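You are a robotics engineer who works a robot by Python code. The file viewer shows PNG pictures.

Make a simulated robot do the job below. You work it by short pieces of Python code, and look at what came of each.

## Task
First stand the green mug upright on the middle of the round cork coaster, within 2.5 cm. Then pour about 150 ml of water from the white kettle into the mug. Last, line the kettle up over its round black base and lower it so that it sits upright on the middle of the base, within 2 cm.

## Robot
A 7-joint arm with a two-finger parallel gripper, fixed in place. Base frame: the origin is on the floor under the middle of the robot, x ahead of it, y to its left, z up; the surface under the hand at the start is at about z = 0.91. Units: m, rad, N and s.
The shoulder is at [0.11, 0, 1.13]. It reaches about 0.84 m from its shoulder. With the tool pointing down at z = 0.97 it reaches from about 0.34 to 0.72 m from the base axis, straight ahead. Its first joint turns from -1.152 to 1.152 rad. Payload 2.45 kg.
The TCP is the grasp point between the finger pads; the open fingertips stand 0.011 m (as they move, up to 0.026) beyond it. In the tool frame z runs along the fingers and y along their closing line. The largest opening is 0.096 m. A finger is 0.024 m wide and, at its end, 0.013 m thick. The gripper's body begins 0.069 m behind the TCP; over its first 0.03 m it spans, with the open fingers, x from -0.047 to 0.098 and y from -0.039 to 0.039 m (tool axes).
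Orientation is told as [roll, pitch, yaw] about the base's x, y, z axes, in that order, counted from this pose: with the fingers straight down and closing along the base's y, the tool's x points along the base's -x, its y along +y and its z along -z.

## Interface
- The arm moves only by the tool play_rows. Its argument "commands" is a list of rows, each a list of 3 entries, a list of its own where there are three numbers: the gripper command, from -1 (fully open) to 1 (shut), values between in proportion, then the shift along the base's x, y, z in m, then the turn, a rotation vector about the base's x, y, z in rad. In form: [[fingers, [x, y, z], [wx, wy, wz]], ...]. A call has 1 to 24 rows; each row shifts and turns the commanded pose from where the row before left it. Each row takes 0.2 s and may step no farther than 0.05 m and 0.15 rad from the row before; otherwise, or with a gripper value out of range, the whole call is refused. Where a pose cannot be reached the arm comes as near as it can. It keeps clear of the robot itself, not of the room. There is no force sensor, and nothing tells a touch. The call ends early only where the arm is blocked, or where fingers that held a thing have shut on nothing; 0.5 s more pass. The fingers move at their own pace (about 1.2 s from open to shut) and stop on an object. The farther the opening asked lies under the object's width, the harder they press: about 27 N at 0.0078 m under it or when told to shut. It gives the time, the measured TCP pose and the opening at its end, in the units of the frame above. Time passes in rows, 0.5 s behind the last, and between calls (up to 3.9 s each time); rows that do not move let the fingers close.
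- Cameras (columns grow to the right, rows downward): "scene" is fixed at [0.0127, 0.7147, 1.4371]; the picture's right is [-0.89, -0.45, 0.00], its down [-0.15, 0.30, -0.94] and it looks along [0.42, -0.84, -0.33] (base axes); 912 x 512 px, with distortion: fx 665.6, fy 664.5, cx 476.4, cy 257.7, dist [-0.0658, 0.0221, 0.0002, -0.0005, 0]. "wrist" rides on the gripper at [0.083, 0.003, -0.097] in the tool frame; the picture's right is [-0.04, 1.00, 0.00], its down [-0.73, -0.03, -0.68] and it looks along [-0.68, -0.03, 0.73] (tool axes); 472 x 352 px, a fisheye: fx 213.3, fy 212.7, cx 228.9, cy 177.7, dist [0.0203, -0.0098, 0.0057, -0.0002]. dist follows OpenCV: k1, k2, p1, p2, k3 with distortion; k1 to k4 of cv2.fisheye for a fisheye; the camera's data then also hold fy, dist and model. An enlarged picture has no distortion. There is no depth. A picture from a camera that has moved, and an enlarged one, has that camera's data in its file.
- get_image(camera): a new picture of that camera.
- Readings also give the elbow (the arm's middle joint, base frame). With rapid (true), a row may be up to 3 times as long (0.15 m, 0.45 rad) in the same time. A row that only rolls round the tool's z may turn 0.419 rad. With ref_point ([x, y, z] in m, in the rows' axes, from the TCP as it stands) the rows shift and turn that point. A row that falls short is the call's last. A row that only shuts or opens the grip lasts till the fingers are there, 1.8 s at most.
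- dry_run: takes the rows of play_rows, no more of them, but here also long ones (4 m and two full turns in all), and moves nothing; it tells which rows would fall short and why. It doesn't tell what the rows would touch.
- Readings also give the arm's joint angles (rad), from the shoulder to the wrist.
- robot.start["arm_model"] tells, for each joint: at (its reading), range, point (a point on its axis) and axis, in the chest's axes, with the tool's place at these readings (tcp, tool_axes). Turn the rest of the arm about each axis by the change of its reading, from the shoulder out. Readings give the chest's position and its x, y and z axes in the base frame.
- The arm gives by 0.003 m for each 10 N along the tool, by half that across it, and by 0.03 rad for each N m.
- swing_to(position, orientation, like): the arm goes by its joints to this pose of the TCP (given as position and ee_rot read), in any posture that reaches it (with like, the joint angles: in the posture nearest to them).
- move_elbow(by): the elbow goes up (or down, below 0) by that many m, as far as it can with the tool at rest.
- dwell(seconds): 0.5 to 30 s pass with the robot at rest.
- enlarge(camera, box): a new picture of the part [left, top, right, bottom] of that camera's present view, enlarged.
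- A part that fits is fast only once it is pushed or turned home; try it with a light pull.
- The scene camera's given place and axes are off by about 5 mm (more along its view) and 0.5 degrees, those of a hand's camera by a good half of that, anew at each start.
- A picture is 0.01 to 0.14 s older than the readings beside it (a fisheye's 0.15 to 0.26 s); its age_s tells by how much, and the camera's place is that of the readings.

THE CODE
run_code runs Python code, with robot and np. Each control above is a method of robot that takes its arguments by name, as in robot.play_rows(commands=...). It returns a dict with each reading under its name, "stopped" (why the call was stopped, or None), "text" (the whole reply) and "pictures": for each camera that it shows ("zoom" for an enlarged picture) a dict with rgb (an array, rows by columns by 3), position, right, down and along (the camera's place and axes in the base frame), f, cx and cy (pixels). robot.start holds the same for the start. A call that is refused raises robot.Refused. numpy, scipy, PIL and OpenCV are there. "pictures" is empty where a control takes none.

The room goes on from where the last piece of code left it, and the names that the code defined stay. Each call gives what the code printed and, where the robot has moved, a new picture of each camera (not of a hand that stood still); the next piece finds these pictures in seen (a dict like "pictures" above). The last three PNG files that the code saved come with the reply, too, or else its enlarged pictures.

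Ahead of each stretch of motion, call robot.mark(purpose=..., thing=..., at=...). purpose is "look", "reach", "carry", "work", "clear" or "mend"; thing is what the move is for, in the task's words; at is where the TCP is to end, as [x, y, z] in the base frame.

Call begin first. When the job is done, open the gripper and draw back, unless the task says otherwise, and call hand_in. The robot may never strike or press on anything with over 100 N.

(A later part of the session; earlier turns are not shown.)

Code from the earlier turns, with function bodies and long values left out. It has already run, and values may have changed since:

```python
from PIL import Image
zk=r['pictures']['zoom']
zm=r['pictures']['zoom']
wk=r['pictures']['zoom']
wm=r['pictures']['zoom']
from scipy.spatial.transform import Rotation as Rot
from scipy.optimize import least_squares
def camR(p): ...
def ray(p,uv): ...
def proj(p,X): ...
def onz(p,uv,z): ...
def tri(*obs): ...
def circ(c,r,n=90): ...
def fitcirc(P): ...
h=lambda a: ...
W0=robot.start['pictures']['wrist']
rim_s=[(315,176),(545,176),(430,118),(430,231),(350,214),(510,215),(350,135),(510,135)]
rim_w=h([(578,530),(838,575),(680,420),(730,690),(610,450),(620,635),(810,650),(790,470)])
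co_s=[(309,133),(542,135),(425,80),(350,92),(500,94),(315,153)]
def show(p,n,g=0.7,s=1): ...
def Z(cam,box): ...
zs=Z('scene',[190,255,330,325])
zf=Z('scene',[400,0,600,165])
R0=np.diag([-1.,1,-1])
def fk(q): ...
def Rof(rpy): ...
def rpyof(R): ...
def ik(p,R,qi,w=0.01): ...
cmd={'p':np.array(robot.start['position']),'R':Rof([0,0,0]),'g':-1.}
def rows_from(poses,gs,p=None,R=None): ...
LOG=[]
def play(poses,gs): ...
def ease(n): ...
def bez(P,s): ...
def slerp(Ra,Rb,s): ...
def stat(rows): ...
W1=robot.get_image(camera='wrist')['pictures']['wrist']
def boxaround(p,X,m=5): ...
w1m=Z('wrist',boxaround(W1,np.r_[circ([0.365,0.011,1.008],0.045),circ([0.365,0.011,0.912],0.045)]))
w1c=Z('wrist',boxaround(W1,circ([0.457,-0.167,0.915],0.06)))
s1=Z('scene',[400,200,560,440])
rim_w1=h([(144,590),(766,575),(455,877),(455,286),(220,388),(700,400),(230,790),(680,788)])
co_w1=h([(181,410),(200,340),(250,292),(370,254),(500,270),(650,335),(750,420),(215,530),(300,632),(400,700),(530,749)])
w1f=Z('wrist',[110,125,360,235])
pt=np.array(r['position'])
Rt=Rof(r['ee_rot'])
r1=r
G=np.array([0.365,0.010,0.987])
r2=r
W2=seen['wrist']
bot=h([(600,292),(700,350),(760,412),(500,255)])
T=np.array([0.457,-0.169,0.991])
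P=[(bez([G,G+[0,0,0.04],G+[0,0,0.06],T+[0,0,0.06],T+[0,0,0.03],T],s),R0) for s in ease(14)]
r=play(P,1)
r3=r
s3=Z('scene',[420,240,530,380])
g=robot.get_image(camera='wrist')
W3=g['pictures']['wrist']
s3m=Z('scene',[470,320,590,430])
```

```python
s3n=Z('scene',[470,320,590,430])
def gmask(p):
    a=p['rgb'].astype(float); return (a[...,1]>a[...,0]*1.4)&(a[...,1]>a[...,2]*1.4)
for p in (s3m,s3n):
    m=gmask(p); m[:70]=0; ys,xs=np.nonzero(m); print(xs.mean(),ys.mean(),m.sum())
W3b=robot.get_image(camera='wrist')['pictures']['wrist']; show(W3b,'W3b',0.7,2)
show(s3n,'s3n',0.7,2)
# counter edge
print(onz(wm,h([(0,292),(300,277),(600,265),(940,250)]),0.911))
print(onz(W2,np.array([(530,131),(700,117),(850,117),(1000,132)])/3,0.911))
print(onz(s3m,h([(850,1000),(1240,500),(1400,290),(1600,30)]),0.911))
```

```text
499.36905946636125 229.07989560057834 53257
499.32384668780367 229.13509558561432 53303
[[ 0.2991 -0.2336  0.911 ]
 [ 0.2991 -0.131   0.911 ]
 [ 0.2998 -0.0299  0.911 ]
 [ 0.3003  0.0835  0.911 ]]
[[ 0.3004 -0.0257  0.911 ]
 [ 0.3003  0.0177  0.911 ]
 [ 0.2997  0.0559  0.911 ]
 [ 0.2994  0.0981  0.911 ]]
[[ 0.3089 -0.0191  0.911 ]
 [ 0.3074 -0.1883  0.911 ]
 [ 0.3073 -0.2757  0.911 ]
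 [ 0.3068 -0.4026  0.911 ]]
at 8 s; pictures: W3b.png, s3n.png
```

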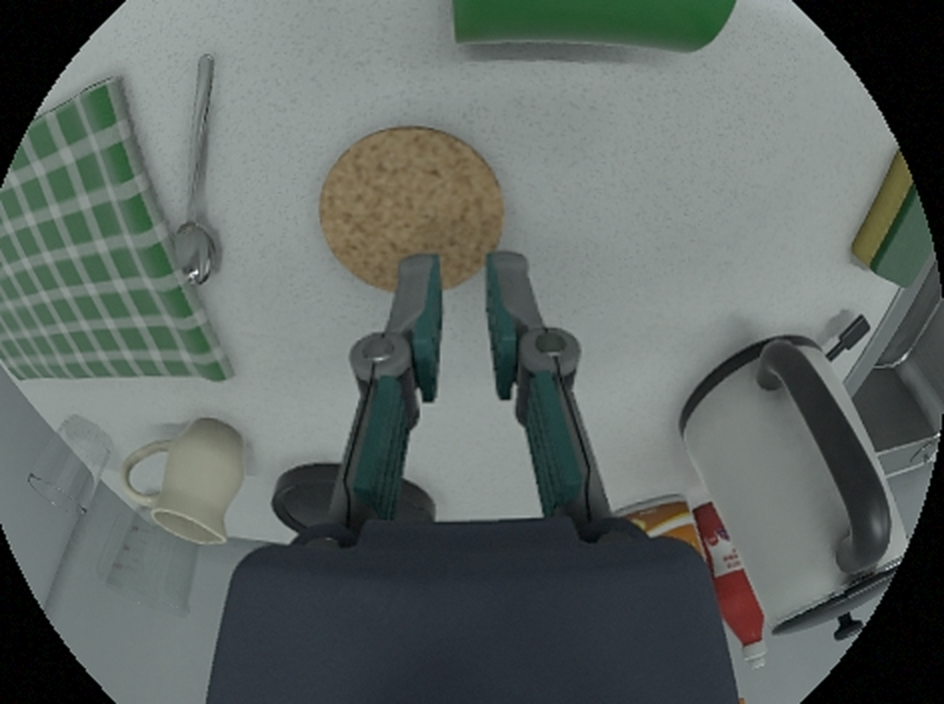

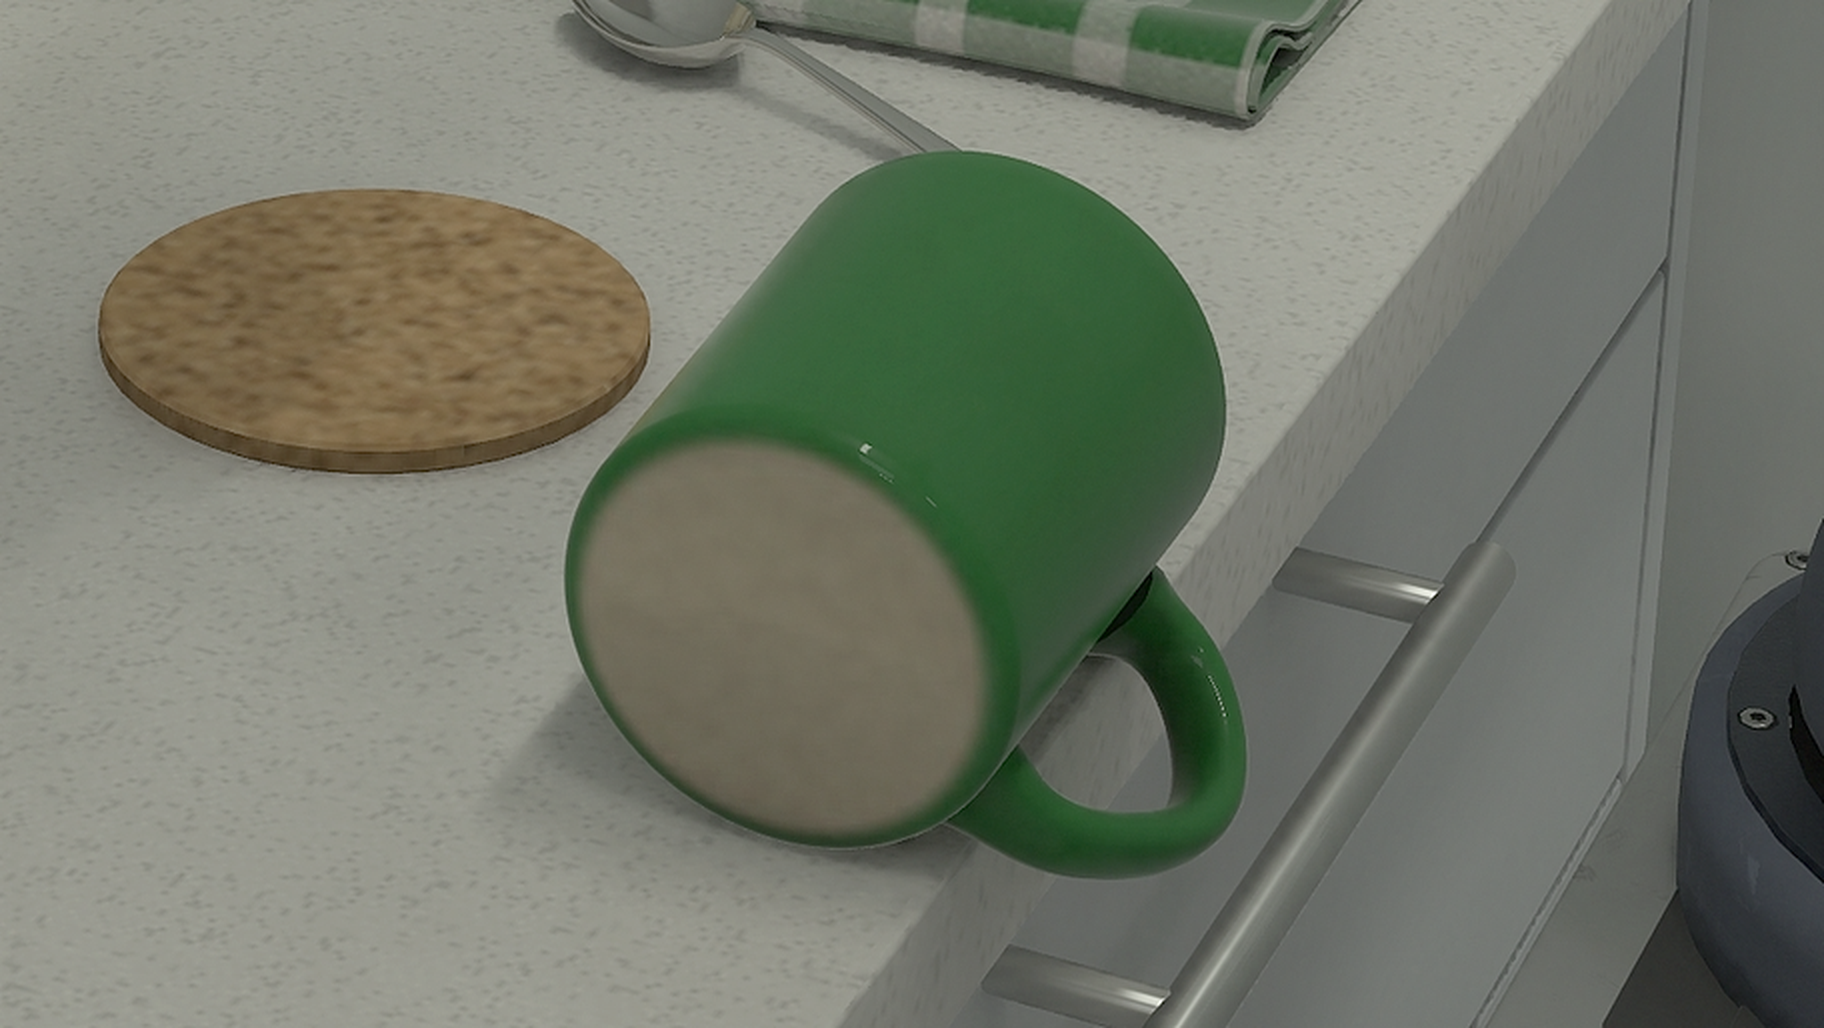

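```python
from scipy.spatial import cKDTree
r0=robot.start
def pose(r): return np.array(r['position']),Rof(r['ee_rot'])
def corr(p,d):
    q=dict(p); R=camR(p); R2=Rot.from_rotvec(d[3:]).as_matrix()@R
    q['position']=p['position']+d[:3]@R; q['right'],q['down'],q['along']=R2; return q
def isscene(p): return abs(p['position'][1]-0.7147)<1e-3
def cres(p,uv,c,rad):
    P=onz(p,uv,c[2]); v=P[:,:2]-c[:2]; t=np.arctan2(v[:,1],v[:,0])
    X=np.c_[c[0]+rad*np.cos(t),c[1]+rad*np.sin(t),np.full(len(t),c[2])]; T_=np.c_[-np.sin(t),np.cos(t),0*t]
    d=ray(p,uv); n=np.cross(d,T_); n/=np.linalg.norm(n,axis=1)[:,None]
    return ((X-p['position'])*n).sum(1)
def pres(p,uv,X):
    d=ray(p,uv)[0]; v=X-p['position']; return v-d*(v@d)
CIRC={'rim':([0.366,0.009,1.005,0.04],[(zm,rim_s),(wm,rim_w),(w1m,rim_w1)]),
 'coaster':([0.457,-0.168,0.915,0.05],[(zm,co_s),(s3m,h([(99,320),(650,320),(375,189),(375,452),(180,228),(570,228),(180,412),(570,412)])),(w1c,co_w1),(wm,h([(246,690),(415,849),(280,630),(300,795),(480,828)])),(W3,(np.array([(480,315),(756,315),(617,191),(520,228),(715,228),(520,400),(712,405)])-1)/3)])}
PTS={'knob':([0.635,0.13,1.137],[(zk,(366,66)),(wk,h((488,789)))]),
 'l1':([0.51,0.176,0.94],[(zk,(508,451)),(wk,h((596,102))),(W3,(1292/3,470/3))]),
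 'l2':([0.52,0.196,0.94],[(zk,(468,464)),(wk,h((655,130)))]),
 'spoon':([0.353,-0.253,0.92],[(zm,(735,100)),(wm,h((10,470))),(W3,(309/3,82/3))]),
 'h1':([0.566,0.106,1.114],[(zs,h((1493,510))),(wk,h((399,582)))]),
 'h2':([0.58,0.08,1.114],[(zs,h((1543,408))),(wk,h((315,616)))])}
# finger pad tip corners (tool frame), shared unknown half width / z
FT=[(w1f,r1,(1,-1),h((185,347))),(w1f,r1,(-1,-1),h((217,447))),(w1f,r1,(1,1),h((727,327))),(w1f,r1,(-1,1),h((699,432))),
    (zf,r0,(1,-1),h((924,856))),(zf,r0,(-1,-1),h((799,847))),(zf,r0,(1,1),h((660,949))),(s1,r1,(1,-1),h((991,483))),(s1,r1,(-1,-1),h((923,470)))]
def BA(x,verbose=False):
    ds,dw=x[:6],x[6:12]; C=lambda p:corr(p,ds if isscene(p) else dw)
    out=[ds[:3]/0.005,ds[3:]/0.008,dw[:3]/0.003,dw[3:]/0.005,[(x[12]-0.012)/0.0005,(x[13]-0.011)/0.0007,(x[14]-0.0485)/0.001]]; i=15
    for p,r_,(a,b),uv in FT:
        pt,Rt=pose(r_); e=pres(C(p),uv,pt+Rt@np.array([a*x[12],b*x[14],x[13]])); out.append(e/0.001)
        if verbose: print('ft',e)
    for k,(v,obs) in CIRC.items():
        c=x[i:i+4]; i+=4
        es=[cres(C(p),uv,c[:3],c[3]) for p,uv in obs]; out+=[e/0.0012 for e in es]
        if verbose: print(k,c,[round(float(np.sqrt((e**2).mean())),4) for e in es])
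    for k,(v,obs) in PTS.items():
        c=x[i:i+3]; i+=3
        es=[pres(C(p),uv,c) for p,uv in obs]; out+=[e/0.0012 for e in es]
        if verbose: print(k,c,[round(float(np.linalg.norm(e)),4) for e in es])
    return np.concatenate(out)
def runBA():
    global DS,DW,xs_
    x0=np.r_[np.zeros(12),0.012,0.011,0.048,np.concatenate([v for v,_ in CIRC.values()]),np.concatenate([v for v,_ in PTS.values()])]
    xs_=least_squares(BA,x0,x_scale=0.01).x; BA(xs_,True); DS,DW=xs_[:6],xs_[6:12]; print(DS,DW,xs_[12:15])
runBA()
C=lambda p:corr(p,DS if isscene(p) else DW)
print('edge',onz(C(wm),h([(300,277),(600,265)]),0.91),onz(C(s3m),h([(850,1000),(1240,500)]),0.91))
print('bottom centre',onz(C(s3m),h([(783,637)]),0.95))
# silhouette lines of the lying body
def linedist(p,uv,a,d):
    rr=ray(p,uv); n=np.cross(rr,d); n/=np.linalg.norm(n,axis=1)[:,None]; return np.abs(n@(a-p['position']))
def f(x):
    a=np.array([x[0],-0.1,x[2]]); d=np.array([np.sin(x[1]),-np.cos(x[1]),0])
    return np.r_[linedist(C(s3m),h([(620,447),(720,325),(815,208),(1030,730),(1100,640),(1180,532)]),a,d)-0.04,linedist(C(W3),(np.array([(700,64),(850,62),(1000,75)])-1)/3,a,d)-0.04]
s=least_squares(f,[0.32,0,0.95]); print(s.x,s.fun)
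print('rim end',onz(C(W3),[(683/3,55/3)],0.95))
print('mug in the grip before',fitcirc(onz(C(W2),(np.array([(480,520),(920,510),(700,372),(700,692),(550,645),(850,640)])-1)/3,1.005)),r2['position'])
a=seen['wrist']['rgb'][0:60,200:400]; b=W3['rgb'][0:60,200:400]
Image.fromarray(np.r_[a,b]).resize((1000,600)).save('cmp.png')
```

```text
ft [-0.0004 -0.0004 -0.    ]
ft [-0.0003  0.     -0.0003]
ft [-0.0001  0.0001 -0.0001]
ft [-0.0003  0.     -0.0002]
ft [-0.      0.     -0.0003]
ft [-0.0002 -0.0001 -0.    ]
ft [-0.0003 -0.0002  0.    ]
ft [0.001  0.0003 0.0002]
ft [0.0008 0.0001 0.0005]
rim [0.3687 0.007  1.003  0.0398] [0.0002, 0.0004, 0.0002]
coaster [ 0.4602 -0.1713  0.9123  0.05  ] [0.0003, 0.0003, 0.0002, 0.0005, 0.0008]
knob [0.6402 0.1268 1.1315] [0.0001, 0.0001]
l1 [0.5161 0.1715 0.929 ] [0.0009, 0.0008, 0.0013]
l2 [0.5269 0.1931 0.9317] [0.0001, 0.0001]
spoon [ 0.3545 -0.2661  0.9098] [0.0002, 0.0002, 0.0002]
h1 [0.5692 0.1023 1.1083] [0.0008, 0.0008]
h2 [0.5842 0.0764 1.1074] [0.0005, 0.0005]
[-0.0017 -0.0002 -0.005   0.0046 -0.0053  0.0051] [-0.0016  0.0008  0.003   0.0008  0.0034 -0.0004] [0.012  0.0109 0.0487]
edge [[ 0.3013 -0.134   0.91  ]
 [ 0.3023 -0.0329  0.91  ]] [[ 0.3015 -0.0141  0.91  ]
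 [ 0.2994 -0.1829  0.91  ]]
bottom centre [[ 0.326  -0.0429  0.95  ]]
[0.3285 0.0325 0.9476] [-0.0017 -0.0009  0.     -0.0021 -0.001  -0.0002 -0.0002 -0.0003 -0.0003]
rim end [[ 0.3672 -0.1425  0.95  ]]
mug in the grip before (array([0.3645, 0.012 ]), np.float64(0.03777472657146143), np.float64(0.0007195478459867175)) [0.3651, 0.0118, 0.9875]
at 8 s; pictures: cmp.png
```

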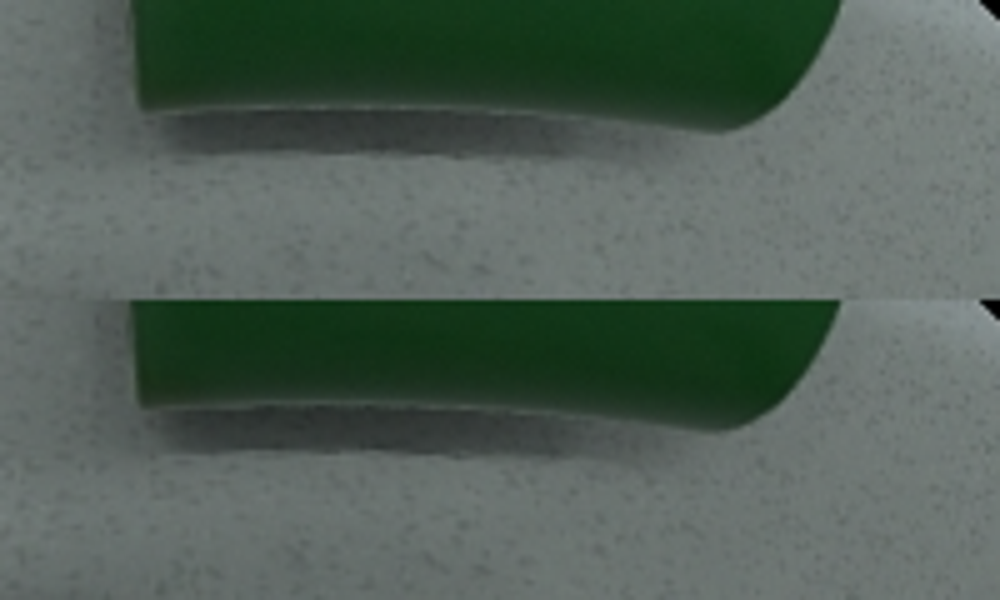

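```python
def Rx(a): return Rot.from_rotvec([a,0,0]).as_matrix()
def Ry(a): return Rot.from_rotvec([0,a,0]).as_matrix()
def Rz(a): return Rot.from_rotvec([0,0,a]).as_matrix()
d2r=np.pi/180
Rg=Rz(0.02)@Rx(45*d2r)@Rz(-90*d2r)@R0; print(Rg)
G2=np.array([0.328,-0.102,0.950]); pre=np.array([0.328,-0.135,1.025])
Rf=Rz(30*d2r)@Rx(-45*d2r)@Rz(-90*d2r)@R0; print(Rf)
T2=np.array([0.460,-0.171,0.968])
Pa=[(bez([cmd['p'],[0.42,-0.15,1.07],[0.335,-0.16,1.07],pre],s),slerp(cmd['R'],Rg,s)) for s in ease(18)]
stat(rows_from(Pa,-1))
seq=Pa+[(G2,Rg),(G2+[0.04,0,0.025],Rg),(np.array([0.42,-0.13,0.99]),slerp(Rg,Rf,0.5)),(T2+[0,0,0.02],Rf),(T2,Rf)]
print(robot.dry_run(commands=rows_from(seq,-1))['text'])
q=np.array(r['joint angles'])
for p_,R_ in seq:
    q,e=ik(p_,R_,q); print(p_,q,round(e,4),fk(q)[2][5])
```

```text
[[-0.0141  0.9998 -0.0141]
 [ 0.707   0.02    0.707 ]
 [ 0.7071  0.     -0.7071]]
[[-0.3536  0.866   0.3536]
 [ 0.6124  0.5    -0.6124]
 [-0.7071 -0.     -0.7071]]
18 rows; max step 0.012863087017820978 0.14106844030461305
every row is in reach
[ 0.4464 -0.1429  1.0287] [ 0.0916  0.3426 -0.3737  1.9874  0.1681  0.8494 -0.545 ] 0.0 [ 0.4478 -0.1443  1.2453]
[ 0.4441 -0.1435  1.0318] [ 0.0957  0.3442 -0.3805  1.9737  0.1764  0.8839 -0.5221] 0.0 [ 0.4488 -0.1483  1.2483]
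[ 0.4402 -0.1444  1.0363] [ 0.1032  0.3468 -0.3912  1.9544  0.1899  0.9355 -0.4871] 0.0 [ 0.4497 -0.1548  1.2525]
[ 0.4343 -0.1455  1.0416] [ 0.1148  0.3504 -0.4052  1.9334  0.2084  0.9987 -0.4431] 0.0 [ 0.4498 -0.1637  1.2569]
[ 0.4265 -0.1469  1.047 ] [ 0.131   0.355  -0.4221  1.9142  0.2315  1.068  -0.3927] 0.0 [ 0.4481 -0.1749  1.2607]
[ 0.4167 -0.1483  1.052 ] [ 0.1517  0.3606 -0.4415  1.9     0.2585  1.1384 -0.3383] 0.0 [ 0.4441 -0.1879  1.2632]
[ 0.4053 -0.1495  1.0559] [ 0.1765  0.3675 -0.463   1.8931  0.2889  1.2058 -0.282 ] 0.0 [ 0.4375 -0.2023  1.2635]
[ 0.3928 -0.1505  1.0583] [ 0.2046  0.3761 -0.486   1.8943  0.3217  1.2671 -0.2255] 0.0 [ 0.4282 -0.2173  1.2613]
[ 0.38   -0.151   1.0591] [ 0.235   0.3872 -0.5097  1.9034  0.3565  1.3201 -0.1702] 0.0 [ 0.4167 -0.2322  1.2565]
[ 0.3676 -0.1508  1.058 ] [ 0.2663  0.4013 -0.533   1.9193  0.3927  1.3639 -0.1174] 0.0 [ 0.4035 -0.2462  1.2491]
[ 0.3563 -0.1498  1.0552] [ 0.2972  0.4186 -0.5548  1.94    0.4301  1.3982 -0.0678] 0.0 [ 0.3895 -0.2585  1.2396]
[ 0.3468 -0.148   1.051 ] [ 0.3263  0.439  -0.574   1.9637  0.4682  1.4235 -0.0223] 0.0 [ 0.3757 -0.2687  1.2285]
[ 0.3394 -0.1457  1.0457] [ 0.3524  0.4615 -0.5896  1.9881  0.5063  1.4408  0.0186] 0.0 [ 0.3629 -0.2764  1.2167]
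[ 0.3341 -0.1429  1.0399] [ 0.3745  0.4846 -0.6014  2.0114  0.5433  1.4516  0.0542] 0.0 [ 0.3518 -0.2819  1.2051]
[ 0.3308 -0.14    1.0343] [ 0.392   0.5062 -0.6093  2.0319  0.577   1.4575  0.0837] 0.0 [ 0.3429 -0.2853  1.1945]
[ 0.329  -0.1375  1.0295] [ 0.4046  0.5242 -0.6139  2.0479  0.6048  1.4602  0.1061] 0.0 [ 0.3364 -0.2871  1.1859]
[ 0.3282 -0.1357  1.0262] [ 0.4122  0.5363 -0.6162  2.0584  0.6236  1.4611  0.1204] 0.0 [ 0.3324 -0.2879  1.1802]
[ 0.328 -0.135  1.025] [ 0.4147  0.5407 -0.6168  2.0621  0.6304  1.4613  0.1254] 0.0 [ 0.3311 -0.2881  1.1782]
[ 0.328 -0.102  0.95 ] [ 0.4135  0.6997 -0.5283  2.1717  0.7807  1.2559 -0.0109] 0.0001 [ 0.3311 -0.2551  1.1032]
[ 0.368 -0.102  0.975] [ 0.3534  0.6627 -0.5181  2.0686  0.7838  1.3365  0.1321] 0.0 [ 0.3711 -0.2551  1.1282]
[ 0.42 -0.13  0.99] [-0.128   0.3593 -0.6568  2.2136  0.5093  0.6234  0.3958] 0.0003 [ 0.3982 -0.1362  1.2054]
[ 0.46  -0.171  0.988] [-0.7207  0.6655 -1.0049  2.4045  0.6239 -0.1634  0.3725] 0.0002 [ 0.3834 -0.0384  1.1412]
[ 0.46  -0.171  0.968] [-0.6367  0.6977 -0.8959  2.4053  0.6073 -0.2335  0.4193] 0.0001 [ 0.3834 -0.0383  1.1212]
at 8 s; pictures: scene, wrist
```

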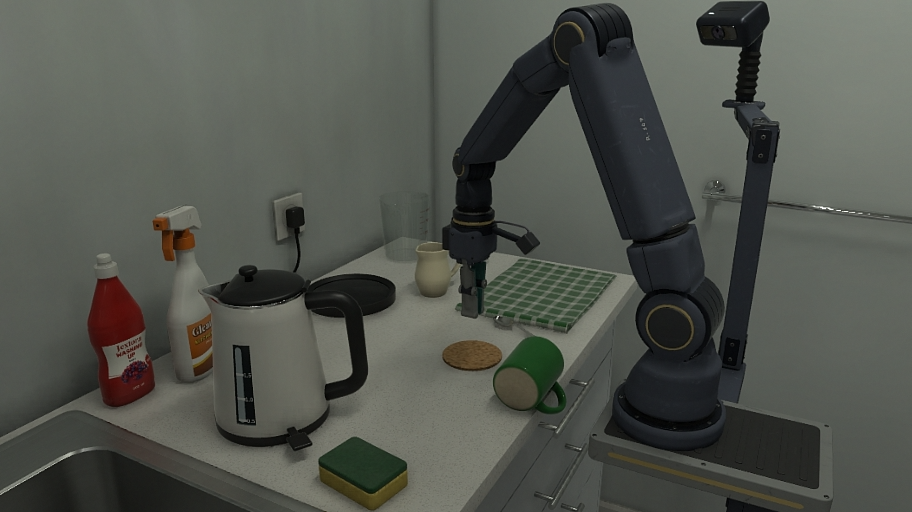

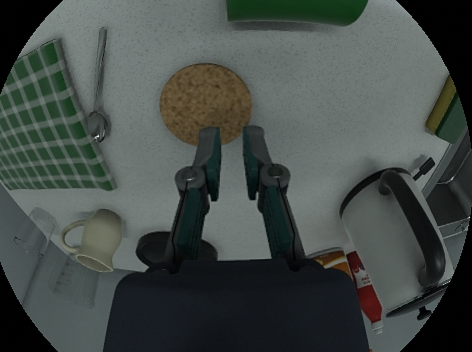

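```python
def play(poses,gs):
    rows=rows_from(poses,gs)
    r=robot.play_rows(commands=rows)
    cmd['p'],cmd['R']=np.array(poses[-1][0]),poses[-1][1]; cmd['g']=rows[-1][0]
    print('\n'.join(l for l in r['text'].split('\n') if not l.startswith('chest'))); print('err',np.array(r['position'])-cmd['p'],Rot.from_matrix(Rof(r['ee_rot'])@cmd['R'].T).as_rotvec())
    if r['stopped']: cmd['p'],cmd['R']=pose(r)
    LOG.append((dict(cmd),r))
    return r
w3b=Z('wrist',[128,222,226,270]); w3k=Z('wrist',[330,150,460,330])
robot.mark(purpose='mend',thing='green mug',at=G2.tolist())
r=play(Pa,-1); r4=r
W4=robot.get_image(camera='wrist')['pictures']['wrist']
w4=Z('wrist',[125,100,345,280]); show(w4,'w4',0.7,2)
s4=Z('scene',[470,250,620,430]); show(s4,'s4',0.7,1)
```

```text
time: 12.4
position: [0.3269, -0.1347, 1.0263]
ee_rot: [0.005, 0.786, -1.55]
finger_gap: 0.096
joint angles: [0.429, 0.534, -0.6, 2.07, 0.628, 1.45, 0.126]
elbow: [0.2737, -0.0925, 1.3971]
joints allow a turn about the tool's z of: [3.316, -3.316]
err [-0.0011  0.0003  0.0013] [ 0.0007 -0.0035 -0.0027]
at 12 s; pictures: scene, wrist, w4.png, s4.png
```

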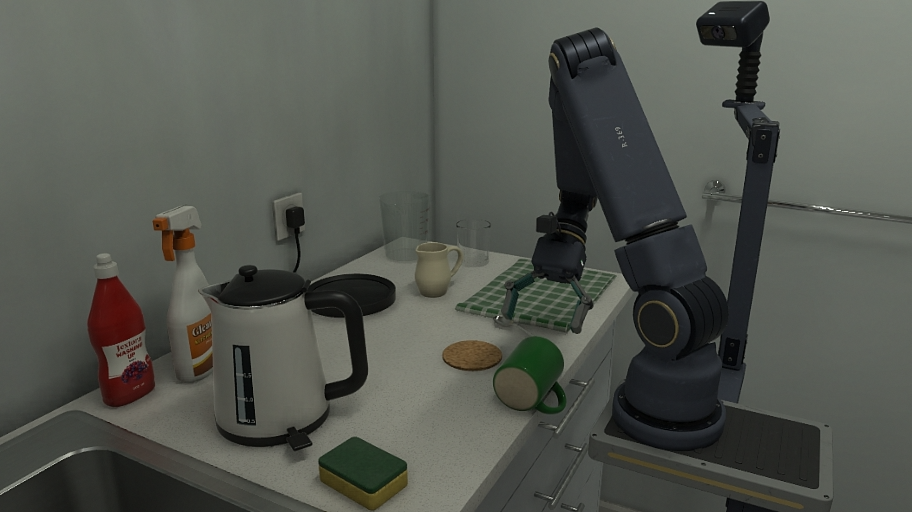

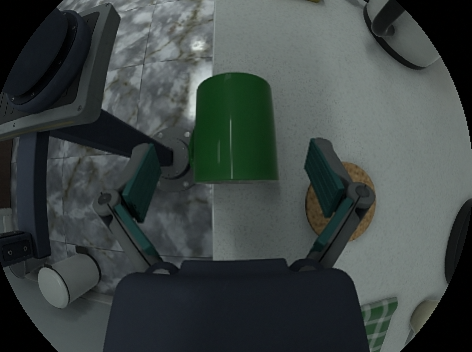

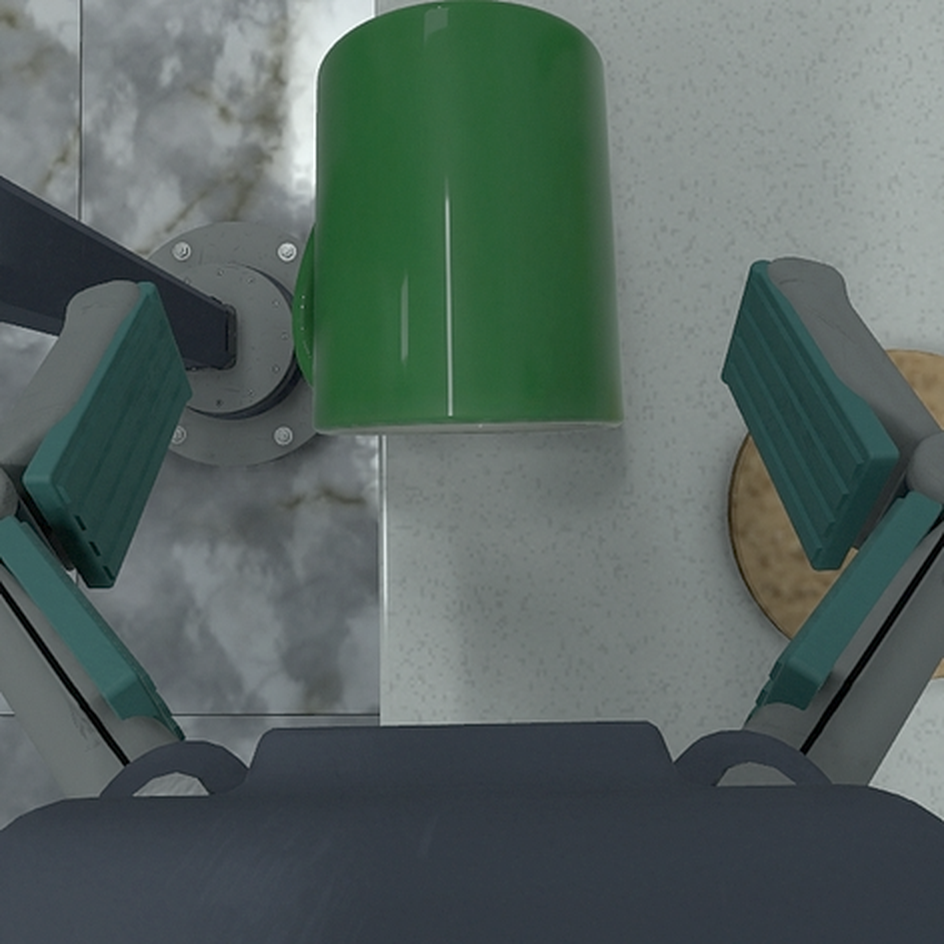

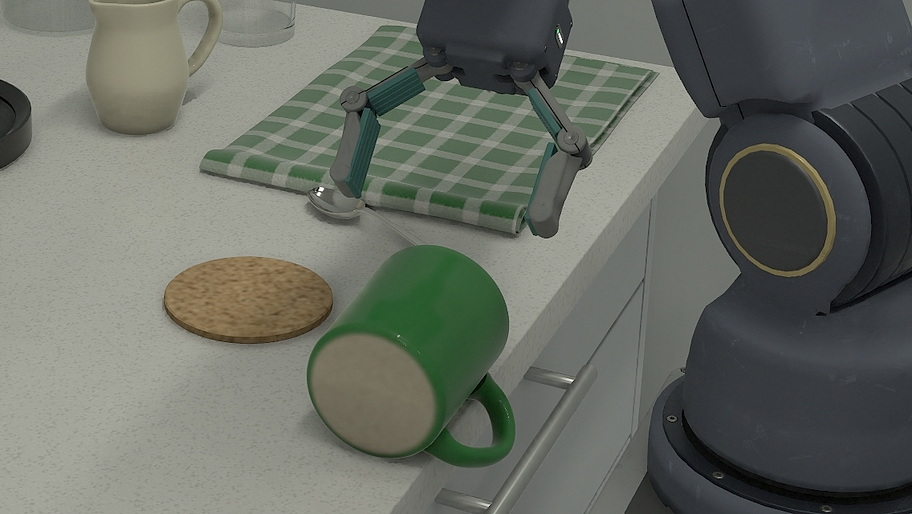

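```python
print(C(w4)['position'])
A=onz(C(w4),h([(317,90),(606,80),(313,426),(623,422),(315,220),(613,220)]),0.956); print(A,(A[0::2]+A[1::2])/2,np.linalg.norm(A[0::2]-A[1::2],axis=1))
print('ends',onz(C(w4),h([(455,1),(465,433)]),0.985))
print('edge',onz(C(w4),h([(379,10),(383,700)]),0.9075))
pt,Rt=pose(r4)
print(proj(C(w4),[pt+Rt@np.array([a,b,0.011]) for a,b in ((0.012,-0.0487),(-0.012,-0.0487),(0.012,0.0487),(-0.012,0.0487))])*2+0.5)
print('cam in tool',Rt.T@(w4['position']-pt), pose(r1)[1].T@(W1['position']-pose(r1)[0]),pose(r2)[1].T@(W2['position']-pose(r2)[0]),pose(r0)[1].T@(W0['position']-pose(r0)[0]))
print(proj(C(s4),[pt+Rt@np.array([a,b,0.011]) for a,b in ((0.012,-0.0487),(-0.012,-0.0487),(0.012,0.0487),(-0.012,0.0487))]))
w4k=Z('wrist',[355,0,450,80]); w4b=Z('wrist',[435,190,472,300]); w4c=Z('wrist',[295,150,385,250])
```

```text
[ 0.3284 -0.1447  1.1504]
[[ 0.2919 -0.0532  0.956 ]
 [ 0.3665 -0.0523  0.956 ]
 [ 0.2905 -0.1404  0.956 ]
 [ 0.3691 -0.1402  0.956 ]
 [ 0.2913 -0.0873  0.956 ]
 [ 0.3676 -0.0887  0.956 ]] [[ 0.3292 -0.0528  0.956 ]
 [ 0.3298 -0.1403  0.956 ]
 [ 0.3294 -0.088   0.956 ]] [0.0746 0.0786 0.0763]
ends [[ 0.3281 -0.0476  0.985 ]
 [ 0.3291 -0.1429  0.985 ]]
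edge [[ 0.3032 -0.0044  0.9075]
 [ 0.3028 -0.2254  0.9075]]
[[152.3569 289.7   ]
 [190.8022 398.5944]
 [752.3351 269.1768]
 [721.3173 382.7623]]
cam in tool [ 0.0832  0.0035 -0.0965] [ 0.0824  0.0032 -0.0972] [ 0.0819  0.003  -0.0956] [ 0.0811  0.0047 -0.0986]
[[523.6604 213.8261]
 [531.989  230.8688]
 [347.2444 178.0507]
 [358.7479 195.1449]]
at 12 s; pictures: 042_zoom.png, 043_zoom.png, 044_zoom.png
```

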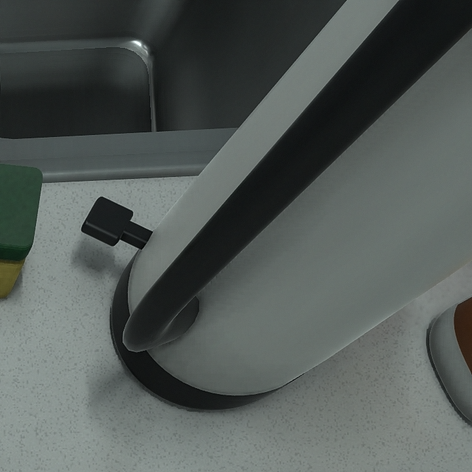

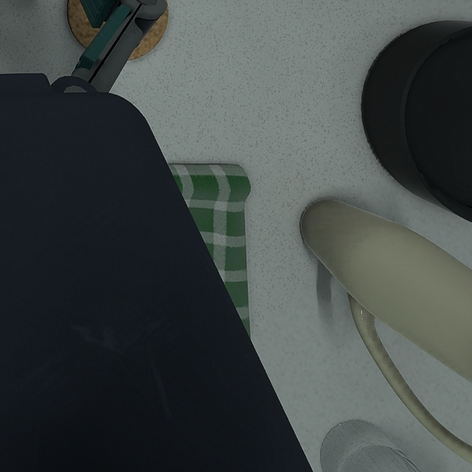

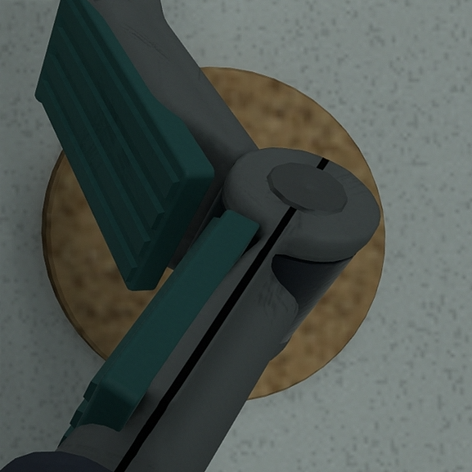

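```python
def intool(p,r_,uv,x=0.012):
    pt,Rt=pose(r_); q=C(p); d=ray(q,uv)@Rt; o=Rt.T@(q['position']-p['position'])+np.array([0.083,0.003,-0.097])
    return o+d*((x-o[0])/d[:,0])[:,None]
t3=lambda a:(np.array(a,float)-1)/3
print('closed distal',intool(W2,r2,t3([(511,411),(447,543),(879,399),(950,530)])))
print('closed prox',intool(W2,r2,t3([(425,588),(495,735),(975,572),(915,720)])))
print('open distal',intool(w4,r4,h([(153,284),(50,484),(753,263),(866,458)])))
print('open prox',intool(w4,r4,h([(25,522),(142,682),(895,500),(778,662)])))
print('narrow distal',intool(W3,r3,t3([(658,383),(648,510),(731,381),(748,507)])))
a=(255*(W2['rgb']/255.)**0.6).astype(np.uint8)[115:280,105:365]
Image.fromarray(a).resize((260*6,165*6),Image.LANCZOS).save('g.png')
```

```text
closed distal [[ 0.012  -0.0393  0.019 ]
 [ 0.012  -0.0416 -0.0218]
 [ 0.012   0.0388  0.019 ]
 [ 0.012   0.0413 -0.0222]]
closed prox [[ 0.012  -0.0425 -0.032 ]
 [ 0.012  -0.0256 -0.0573]
 [ 0.012   0.0426 -0.0318]
 [ 0.012   0.0267 -0.0566]]
open distal [[ 0.012  -0.0494  0.0118]
 [ 0.012  -0.0498 -0.0323]
 [ 0.012   0.0487  0.0119]
 [ 0.012   0.0493 -0.0316]]
open prox [[ 0.012  -0.0505 -0.0382]
 [ 0.012  -0.0307 -0.0586]
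 [ 0.012   0.0499 -0.0382]
 [ 0.012   0.0306 -0.0578]]
narrow distal [[ 0.012  -0.0083  0.0271]
 [ 0.012  -0.0083 -0.0154]
 [ 0.012   0.0076  0.0269]
 [ 0.012   0.0081 -0.0154]]
at 12 s; pictures: g.png
```

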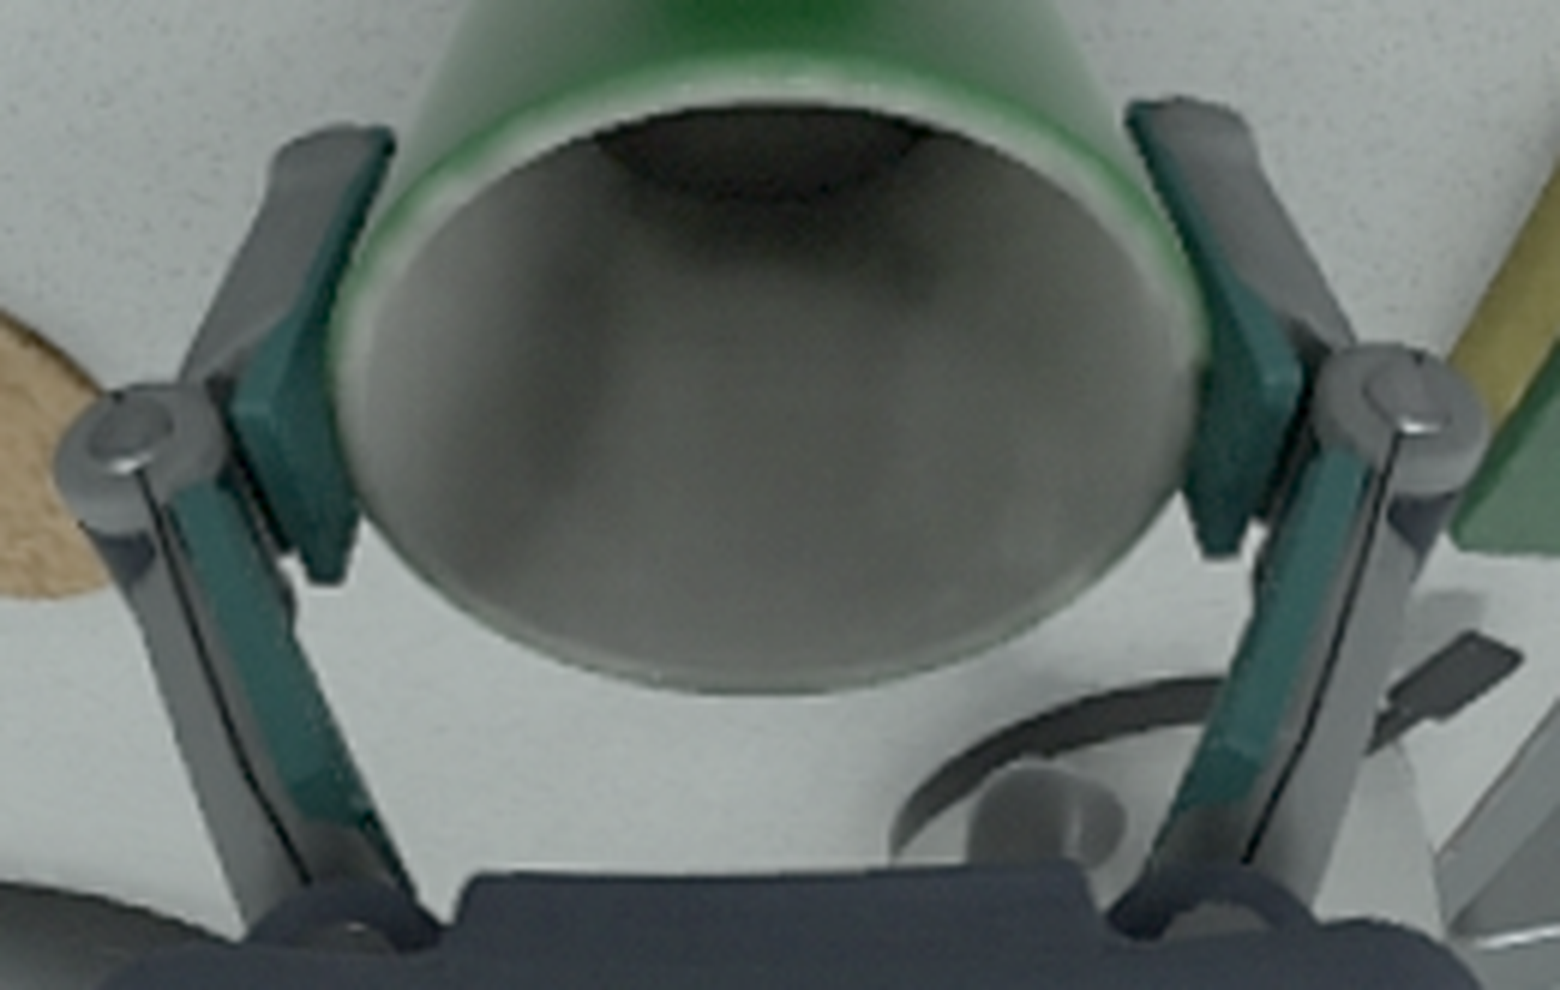

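```python
Rg=Rz(0.007)@Rx(45*d2r)@Rz(-90*d2r)@R0
G2=np.array([0.3315,-0.100,0.9485])
robot.mark(purpose='mend',thing='green mug',at=G2.tolist())
P=[(bez([cmd['p'],[0.332,-0.128,1.005],[0.3315,-0.115,0.975],G2],s),slerp(cmd['R'],Rg,min(1,2*s))) for s in ease(6)]+[(G2,Rg)]
r=play(P,[-1]*6+[-0.35]); r5=r
W5=robot.get_image(camera='wrist')['pictures']['wrist']
w5=Z('wrist',[115,70,355,280]); show(w5,'w5',0.7,2)
s5=Z('scene',[470,300,610,430]); show(s5,'s5',0.7,1)
```

```text
time: 15.1
position: [0.3303, -0.0999, 0.9488]
ee_rot: [-0.005, 0.782, -1.563]
finger_gap: 0.0766
joint angles: [0.408, 0.702, -0.522, 2.178, 0.796, 1.244, -0.003]
elbow: [0.3132, -0.1029, 1.3594]
joints allow a turn about the tool's z of: [3.491, -3.316]
err [-0.0012  0.0001  0.0003] [-0.0034  0.0035  0.0043]
at 15 s; pictures: scene, wrist, w5.png, s5.png
```

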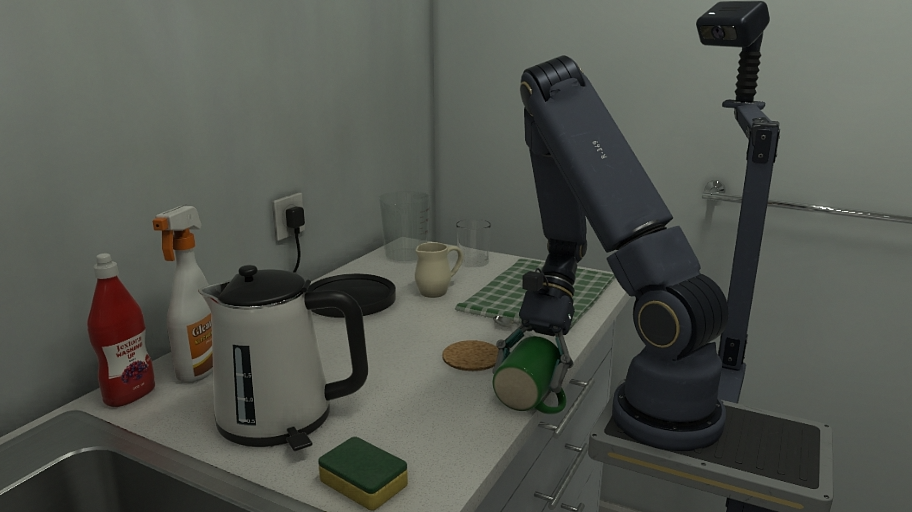

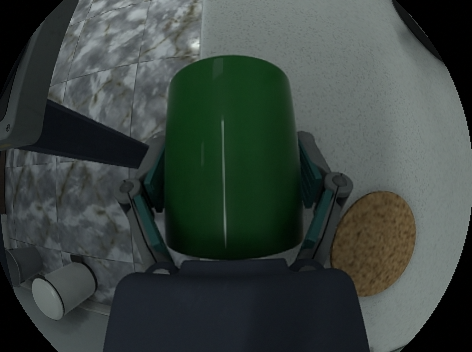

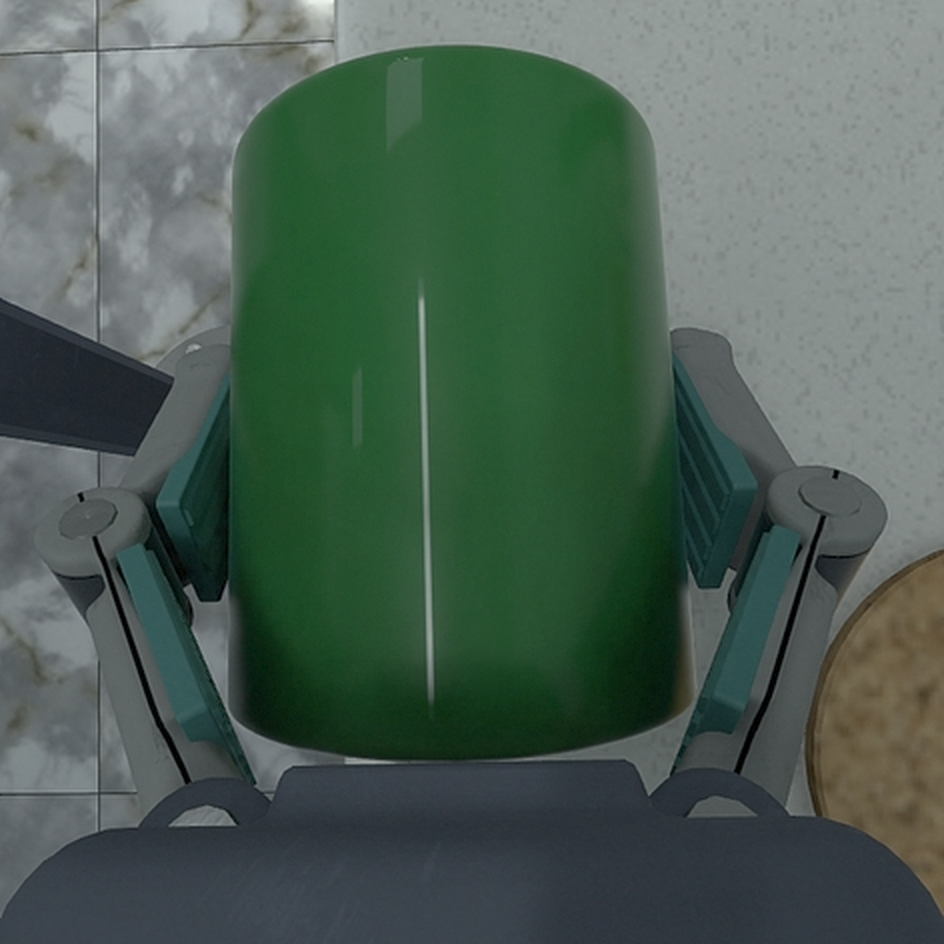

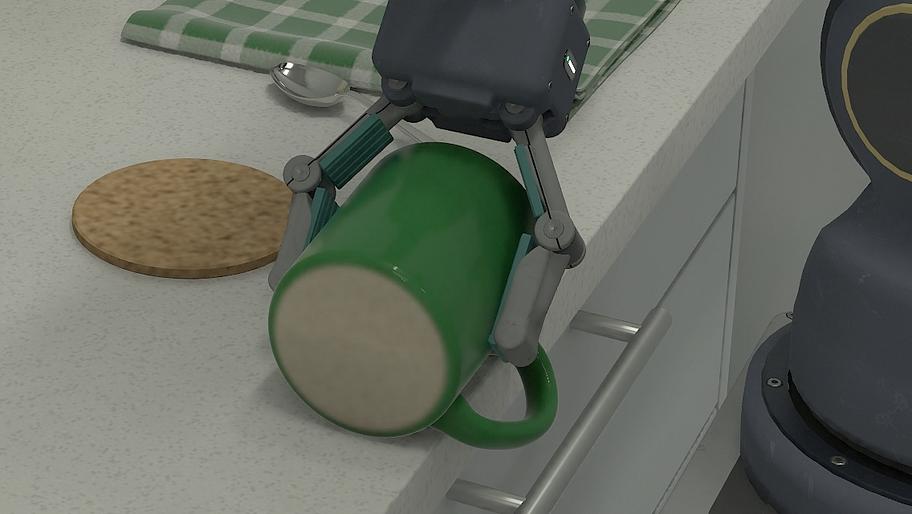

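```python
L=np.array([0.405,-0.102,0.982])
robot.mark(purpose='mend',thing='green mug',at=L.tolist())
P=[(bez([G2,G2+[0.01,0,0.025],G2+[0.035,0,0.033],L],s),Rg) for s in ease(8)]
r=play(P,-0.35); r6=r
w6=Z('wrist',[115,70,355,280]); show(w6,'w6',0.7,2)
s6=Z('scene',[420,290,580,430]); show(s6,'s6',0.7,1)
```

```text
time: 17.1
position: [0.4039, -0.1025, 0.9823]
ee_rot: [0.003, 0.784, -1.565]
finger_gap: 0.0766
joint angles: [0.328, 0.681, -0.487, 1.972, 0.819, 1.368, 0.23]
elbow: [0.3138, -0.0851, 1.3653]
joints allow a turn about the tool's z of: [3.142, -3.665]
err [-0.0011 -0.0005  0.0003] [-0.0014 -0.0021 -0.0033]
at 17 s; pictures: scene, wrist, w6.png, s6.png
```

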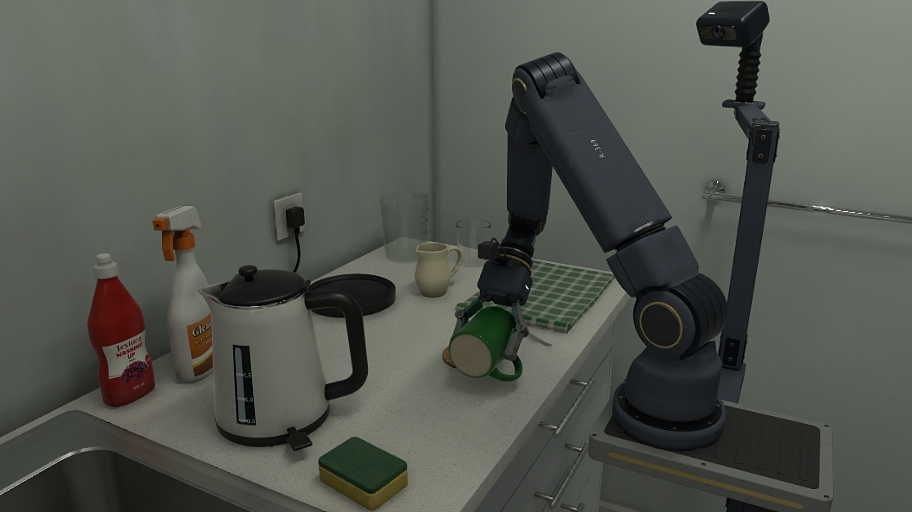

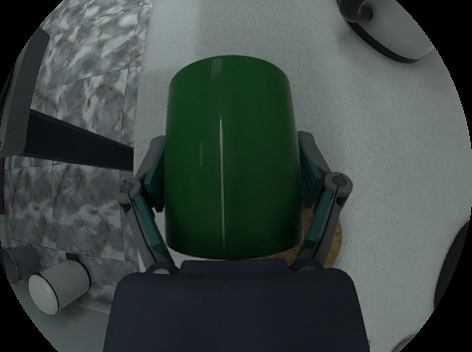

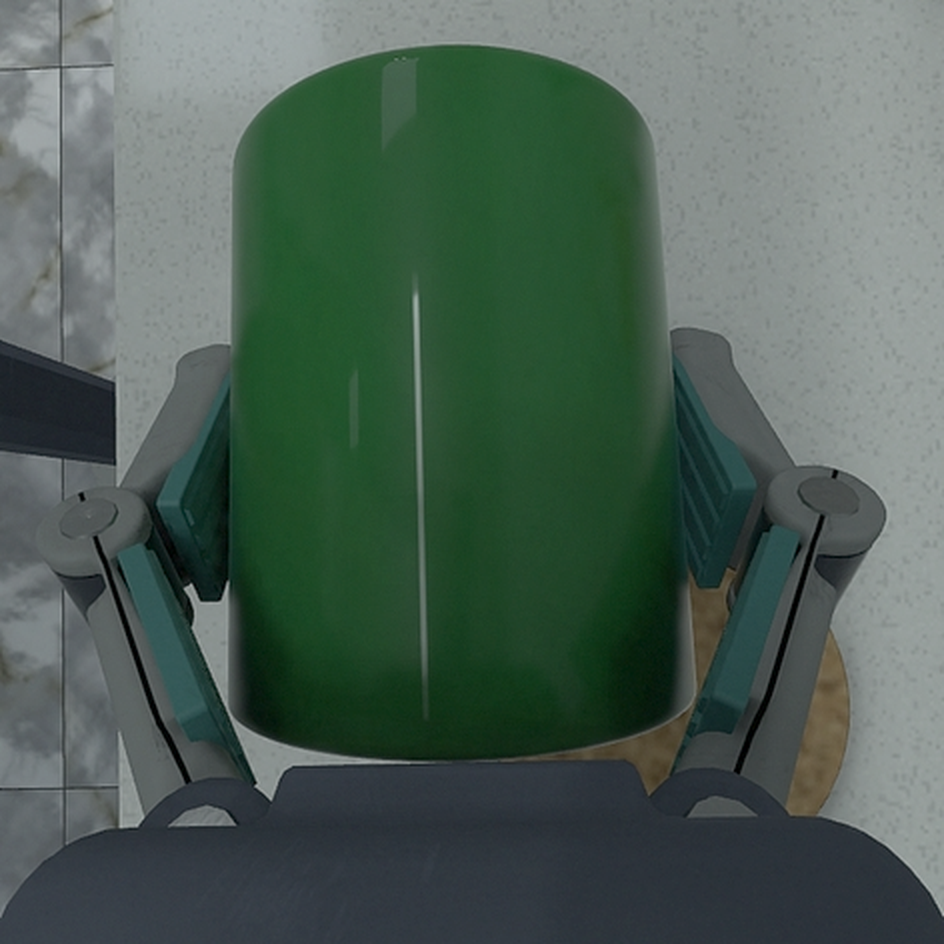

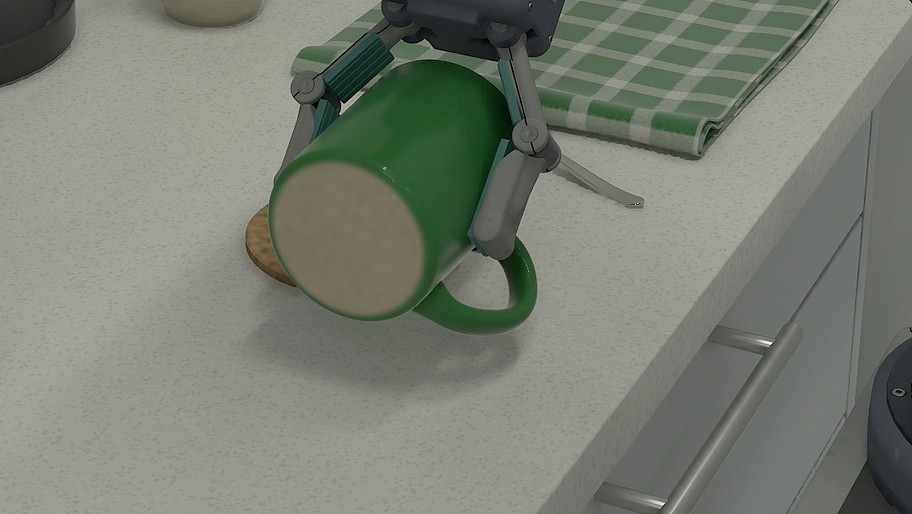

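```python
w6k=Z('wrist',[330,0,440,70]); w6b=Z('wrist',[428,195,472,300])
T2=np.array([0.4595,-0.169,0.9655])
robot.mark(purpose='carry',thing='green mug',at=T2.tolist())
P=[(bez([L,L+[0.02,-0.015,0.012],T2+[-0.005,0.01,0.03],T2+[0,0,0.008]],s),Rz(0.007+s*30*d2r)@Rx((45-88.7*s)*d2r)@Rz(-90*d2r)@R0) for s in ease(20)]
stat(rows_from(P,0)); t=robot.dry_run(commands=rows_from(P,-0.35))['text']; print(t)
if 'every row' in t:
    r=play(P,-0.35); r7=r
    W7=robot.get_image(camera='wrist')['pictures']['wrist']
    w7=Z('wrist',[140,10,320,130]); show(w7,'w7',0.7,2)
    s7=Z('scene',[420,270,530,380]); show(s7,'s7',0.7,2)
```

```text
20 rows; max step 0.0077978130090976434 0.12215360135888136
every row is in reach
time: 21.3
position: [0.4588, -0.1678, 0.9736]
ee_rot: [0.002, -0.762, -1.045]
finger_gap: 0.0766
joint angles: [-0.712, 0.724, -0.997, 2.407, 0.278, -0.168, 0.752]
elbow: [0.2953, 0.1278, 1.3602]
joints allow a turn about the tool's z of: [3.316, -5.76]
err [-0.0007  0.0012  0.0001] [ 0.0013 -0.0009 -0.0034]
at 21 s; pictures: scene, wrist, w7.png, s7.png
```

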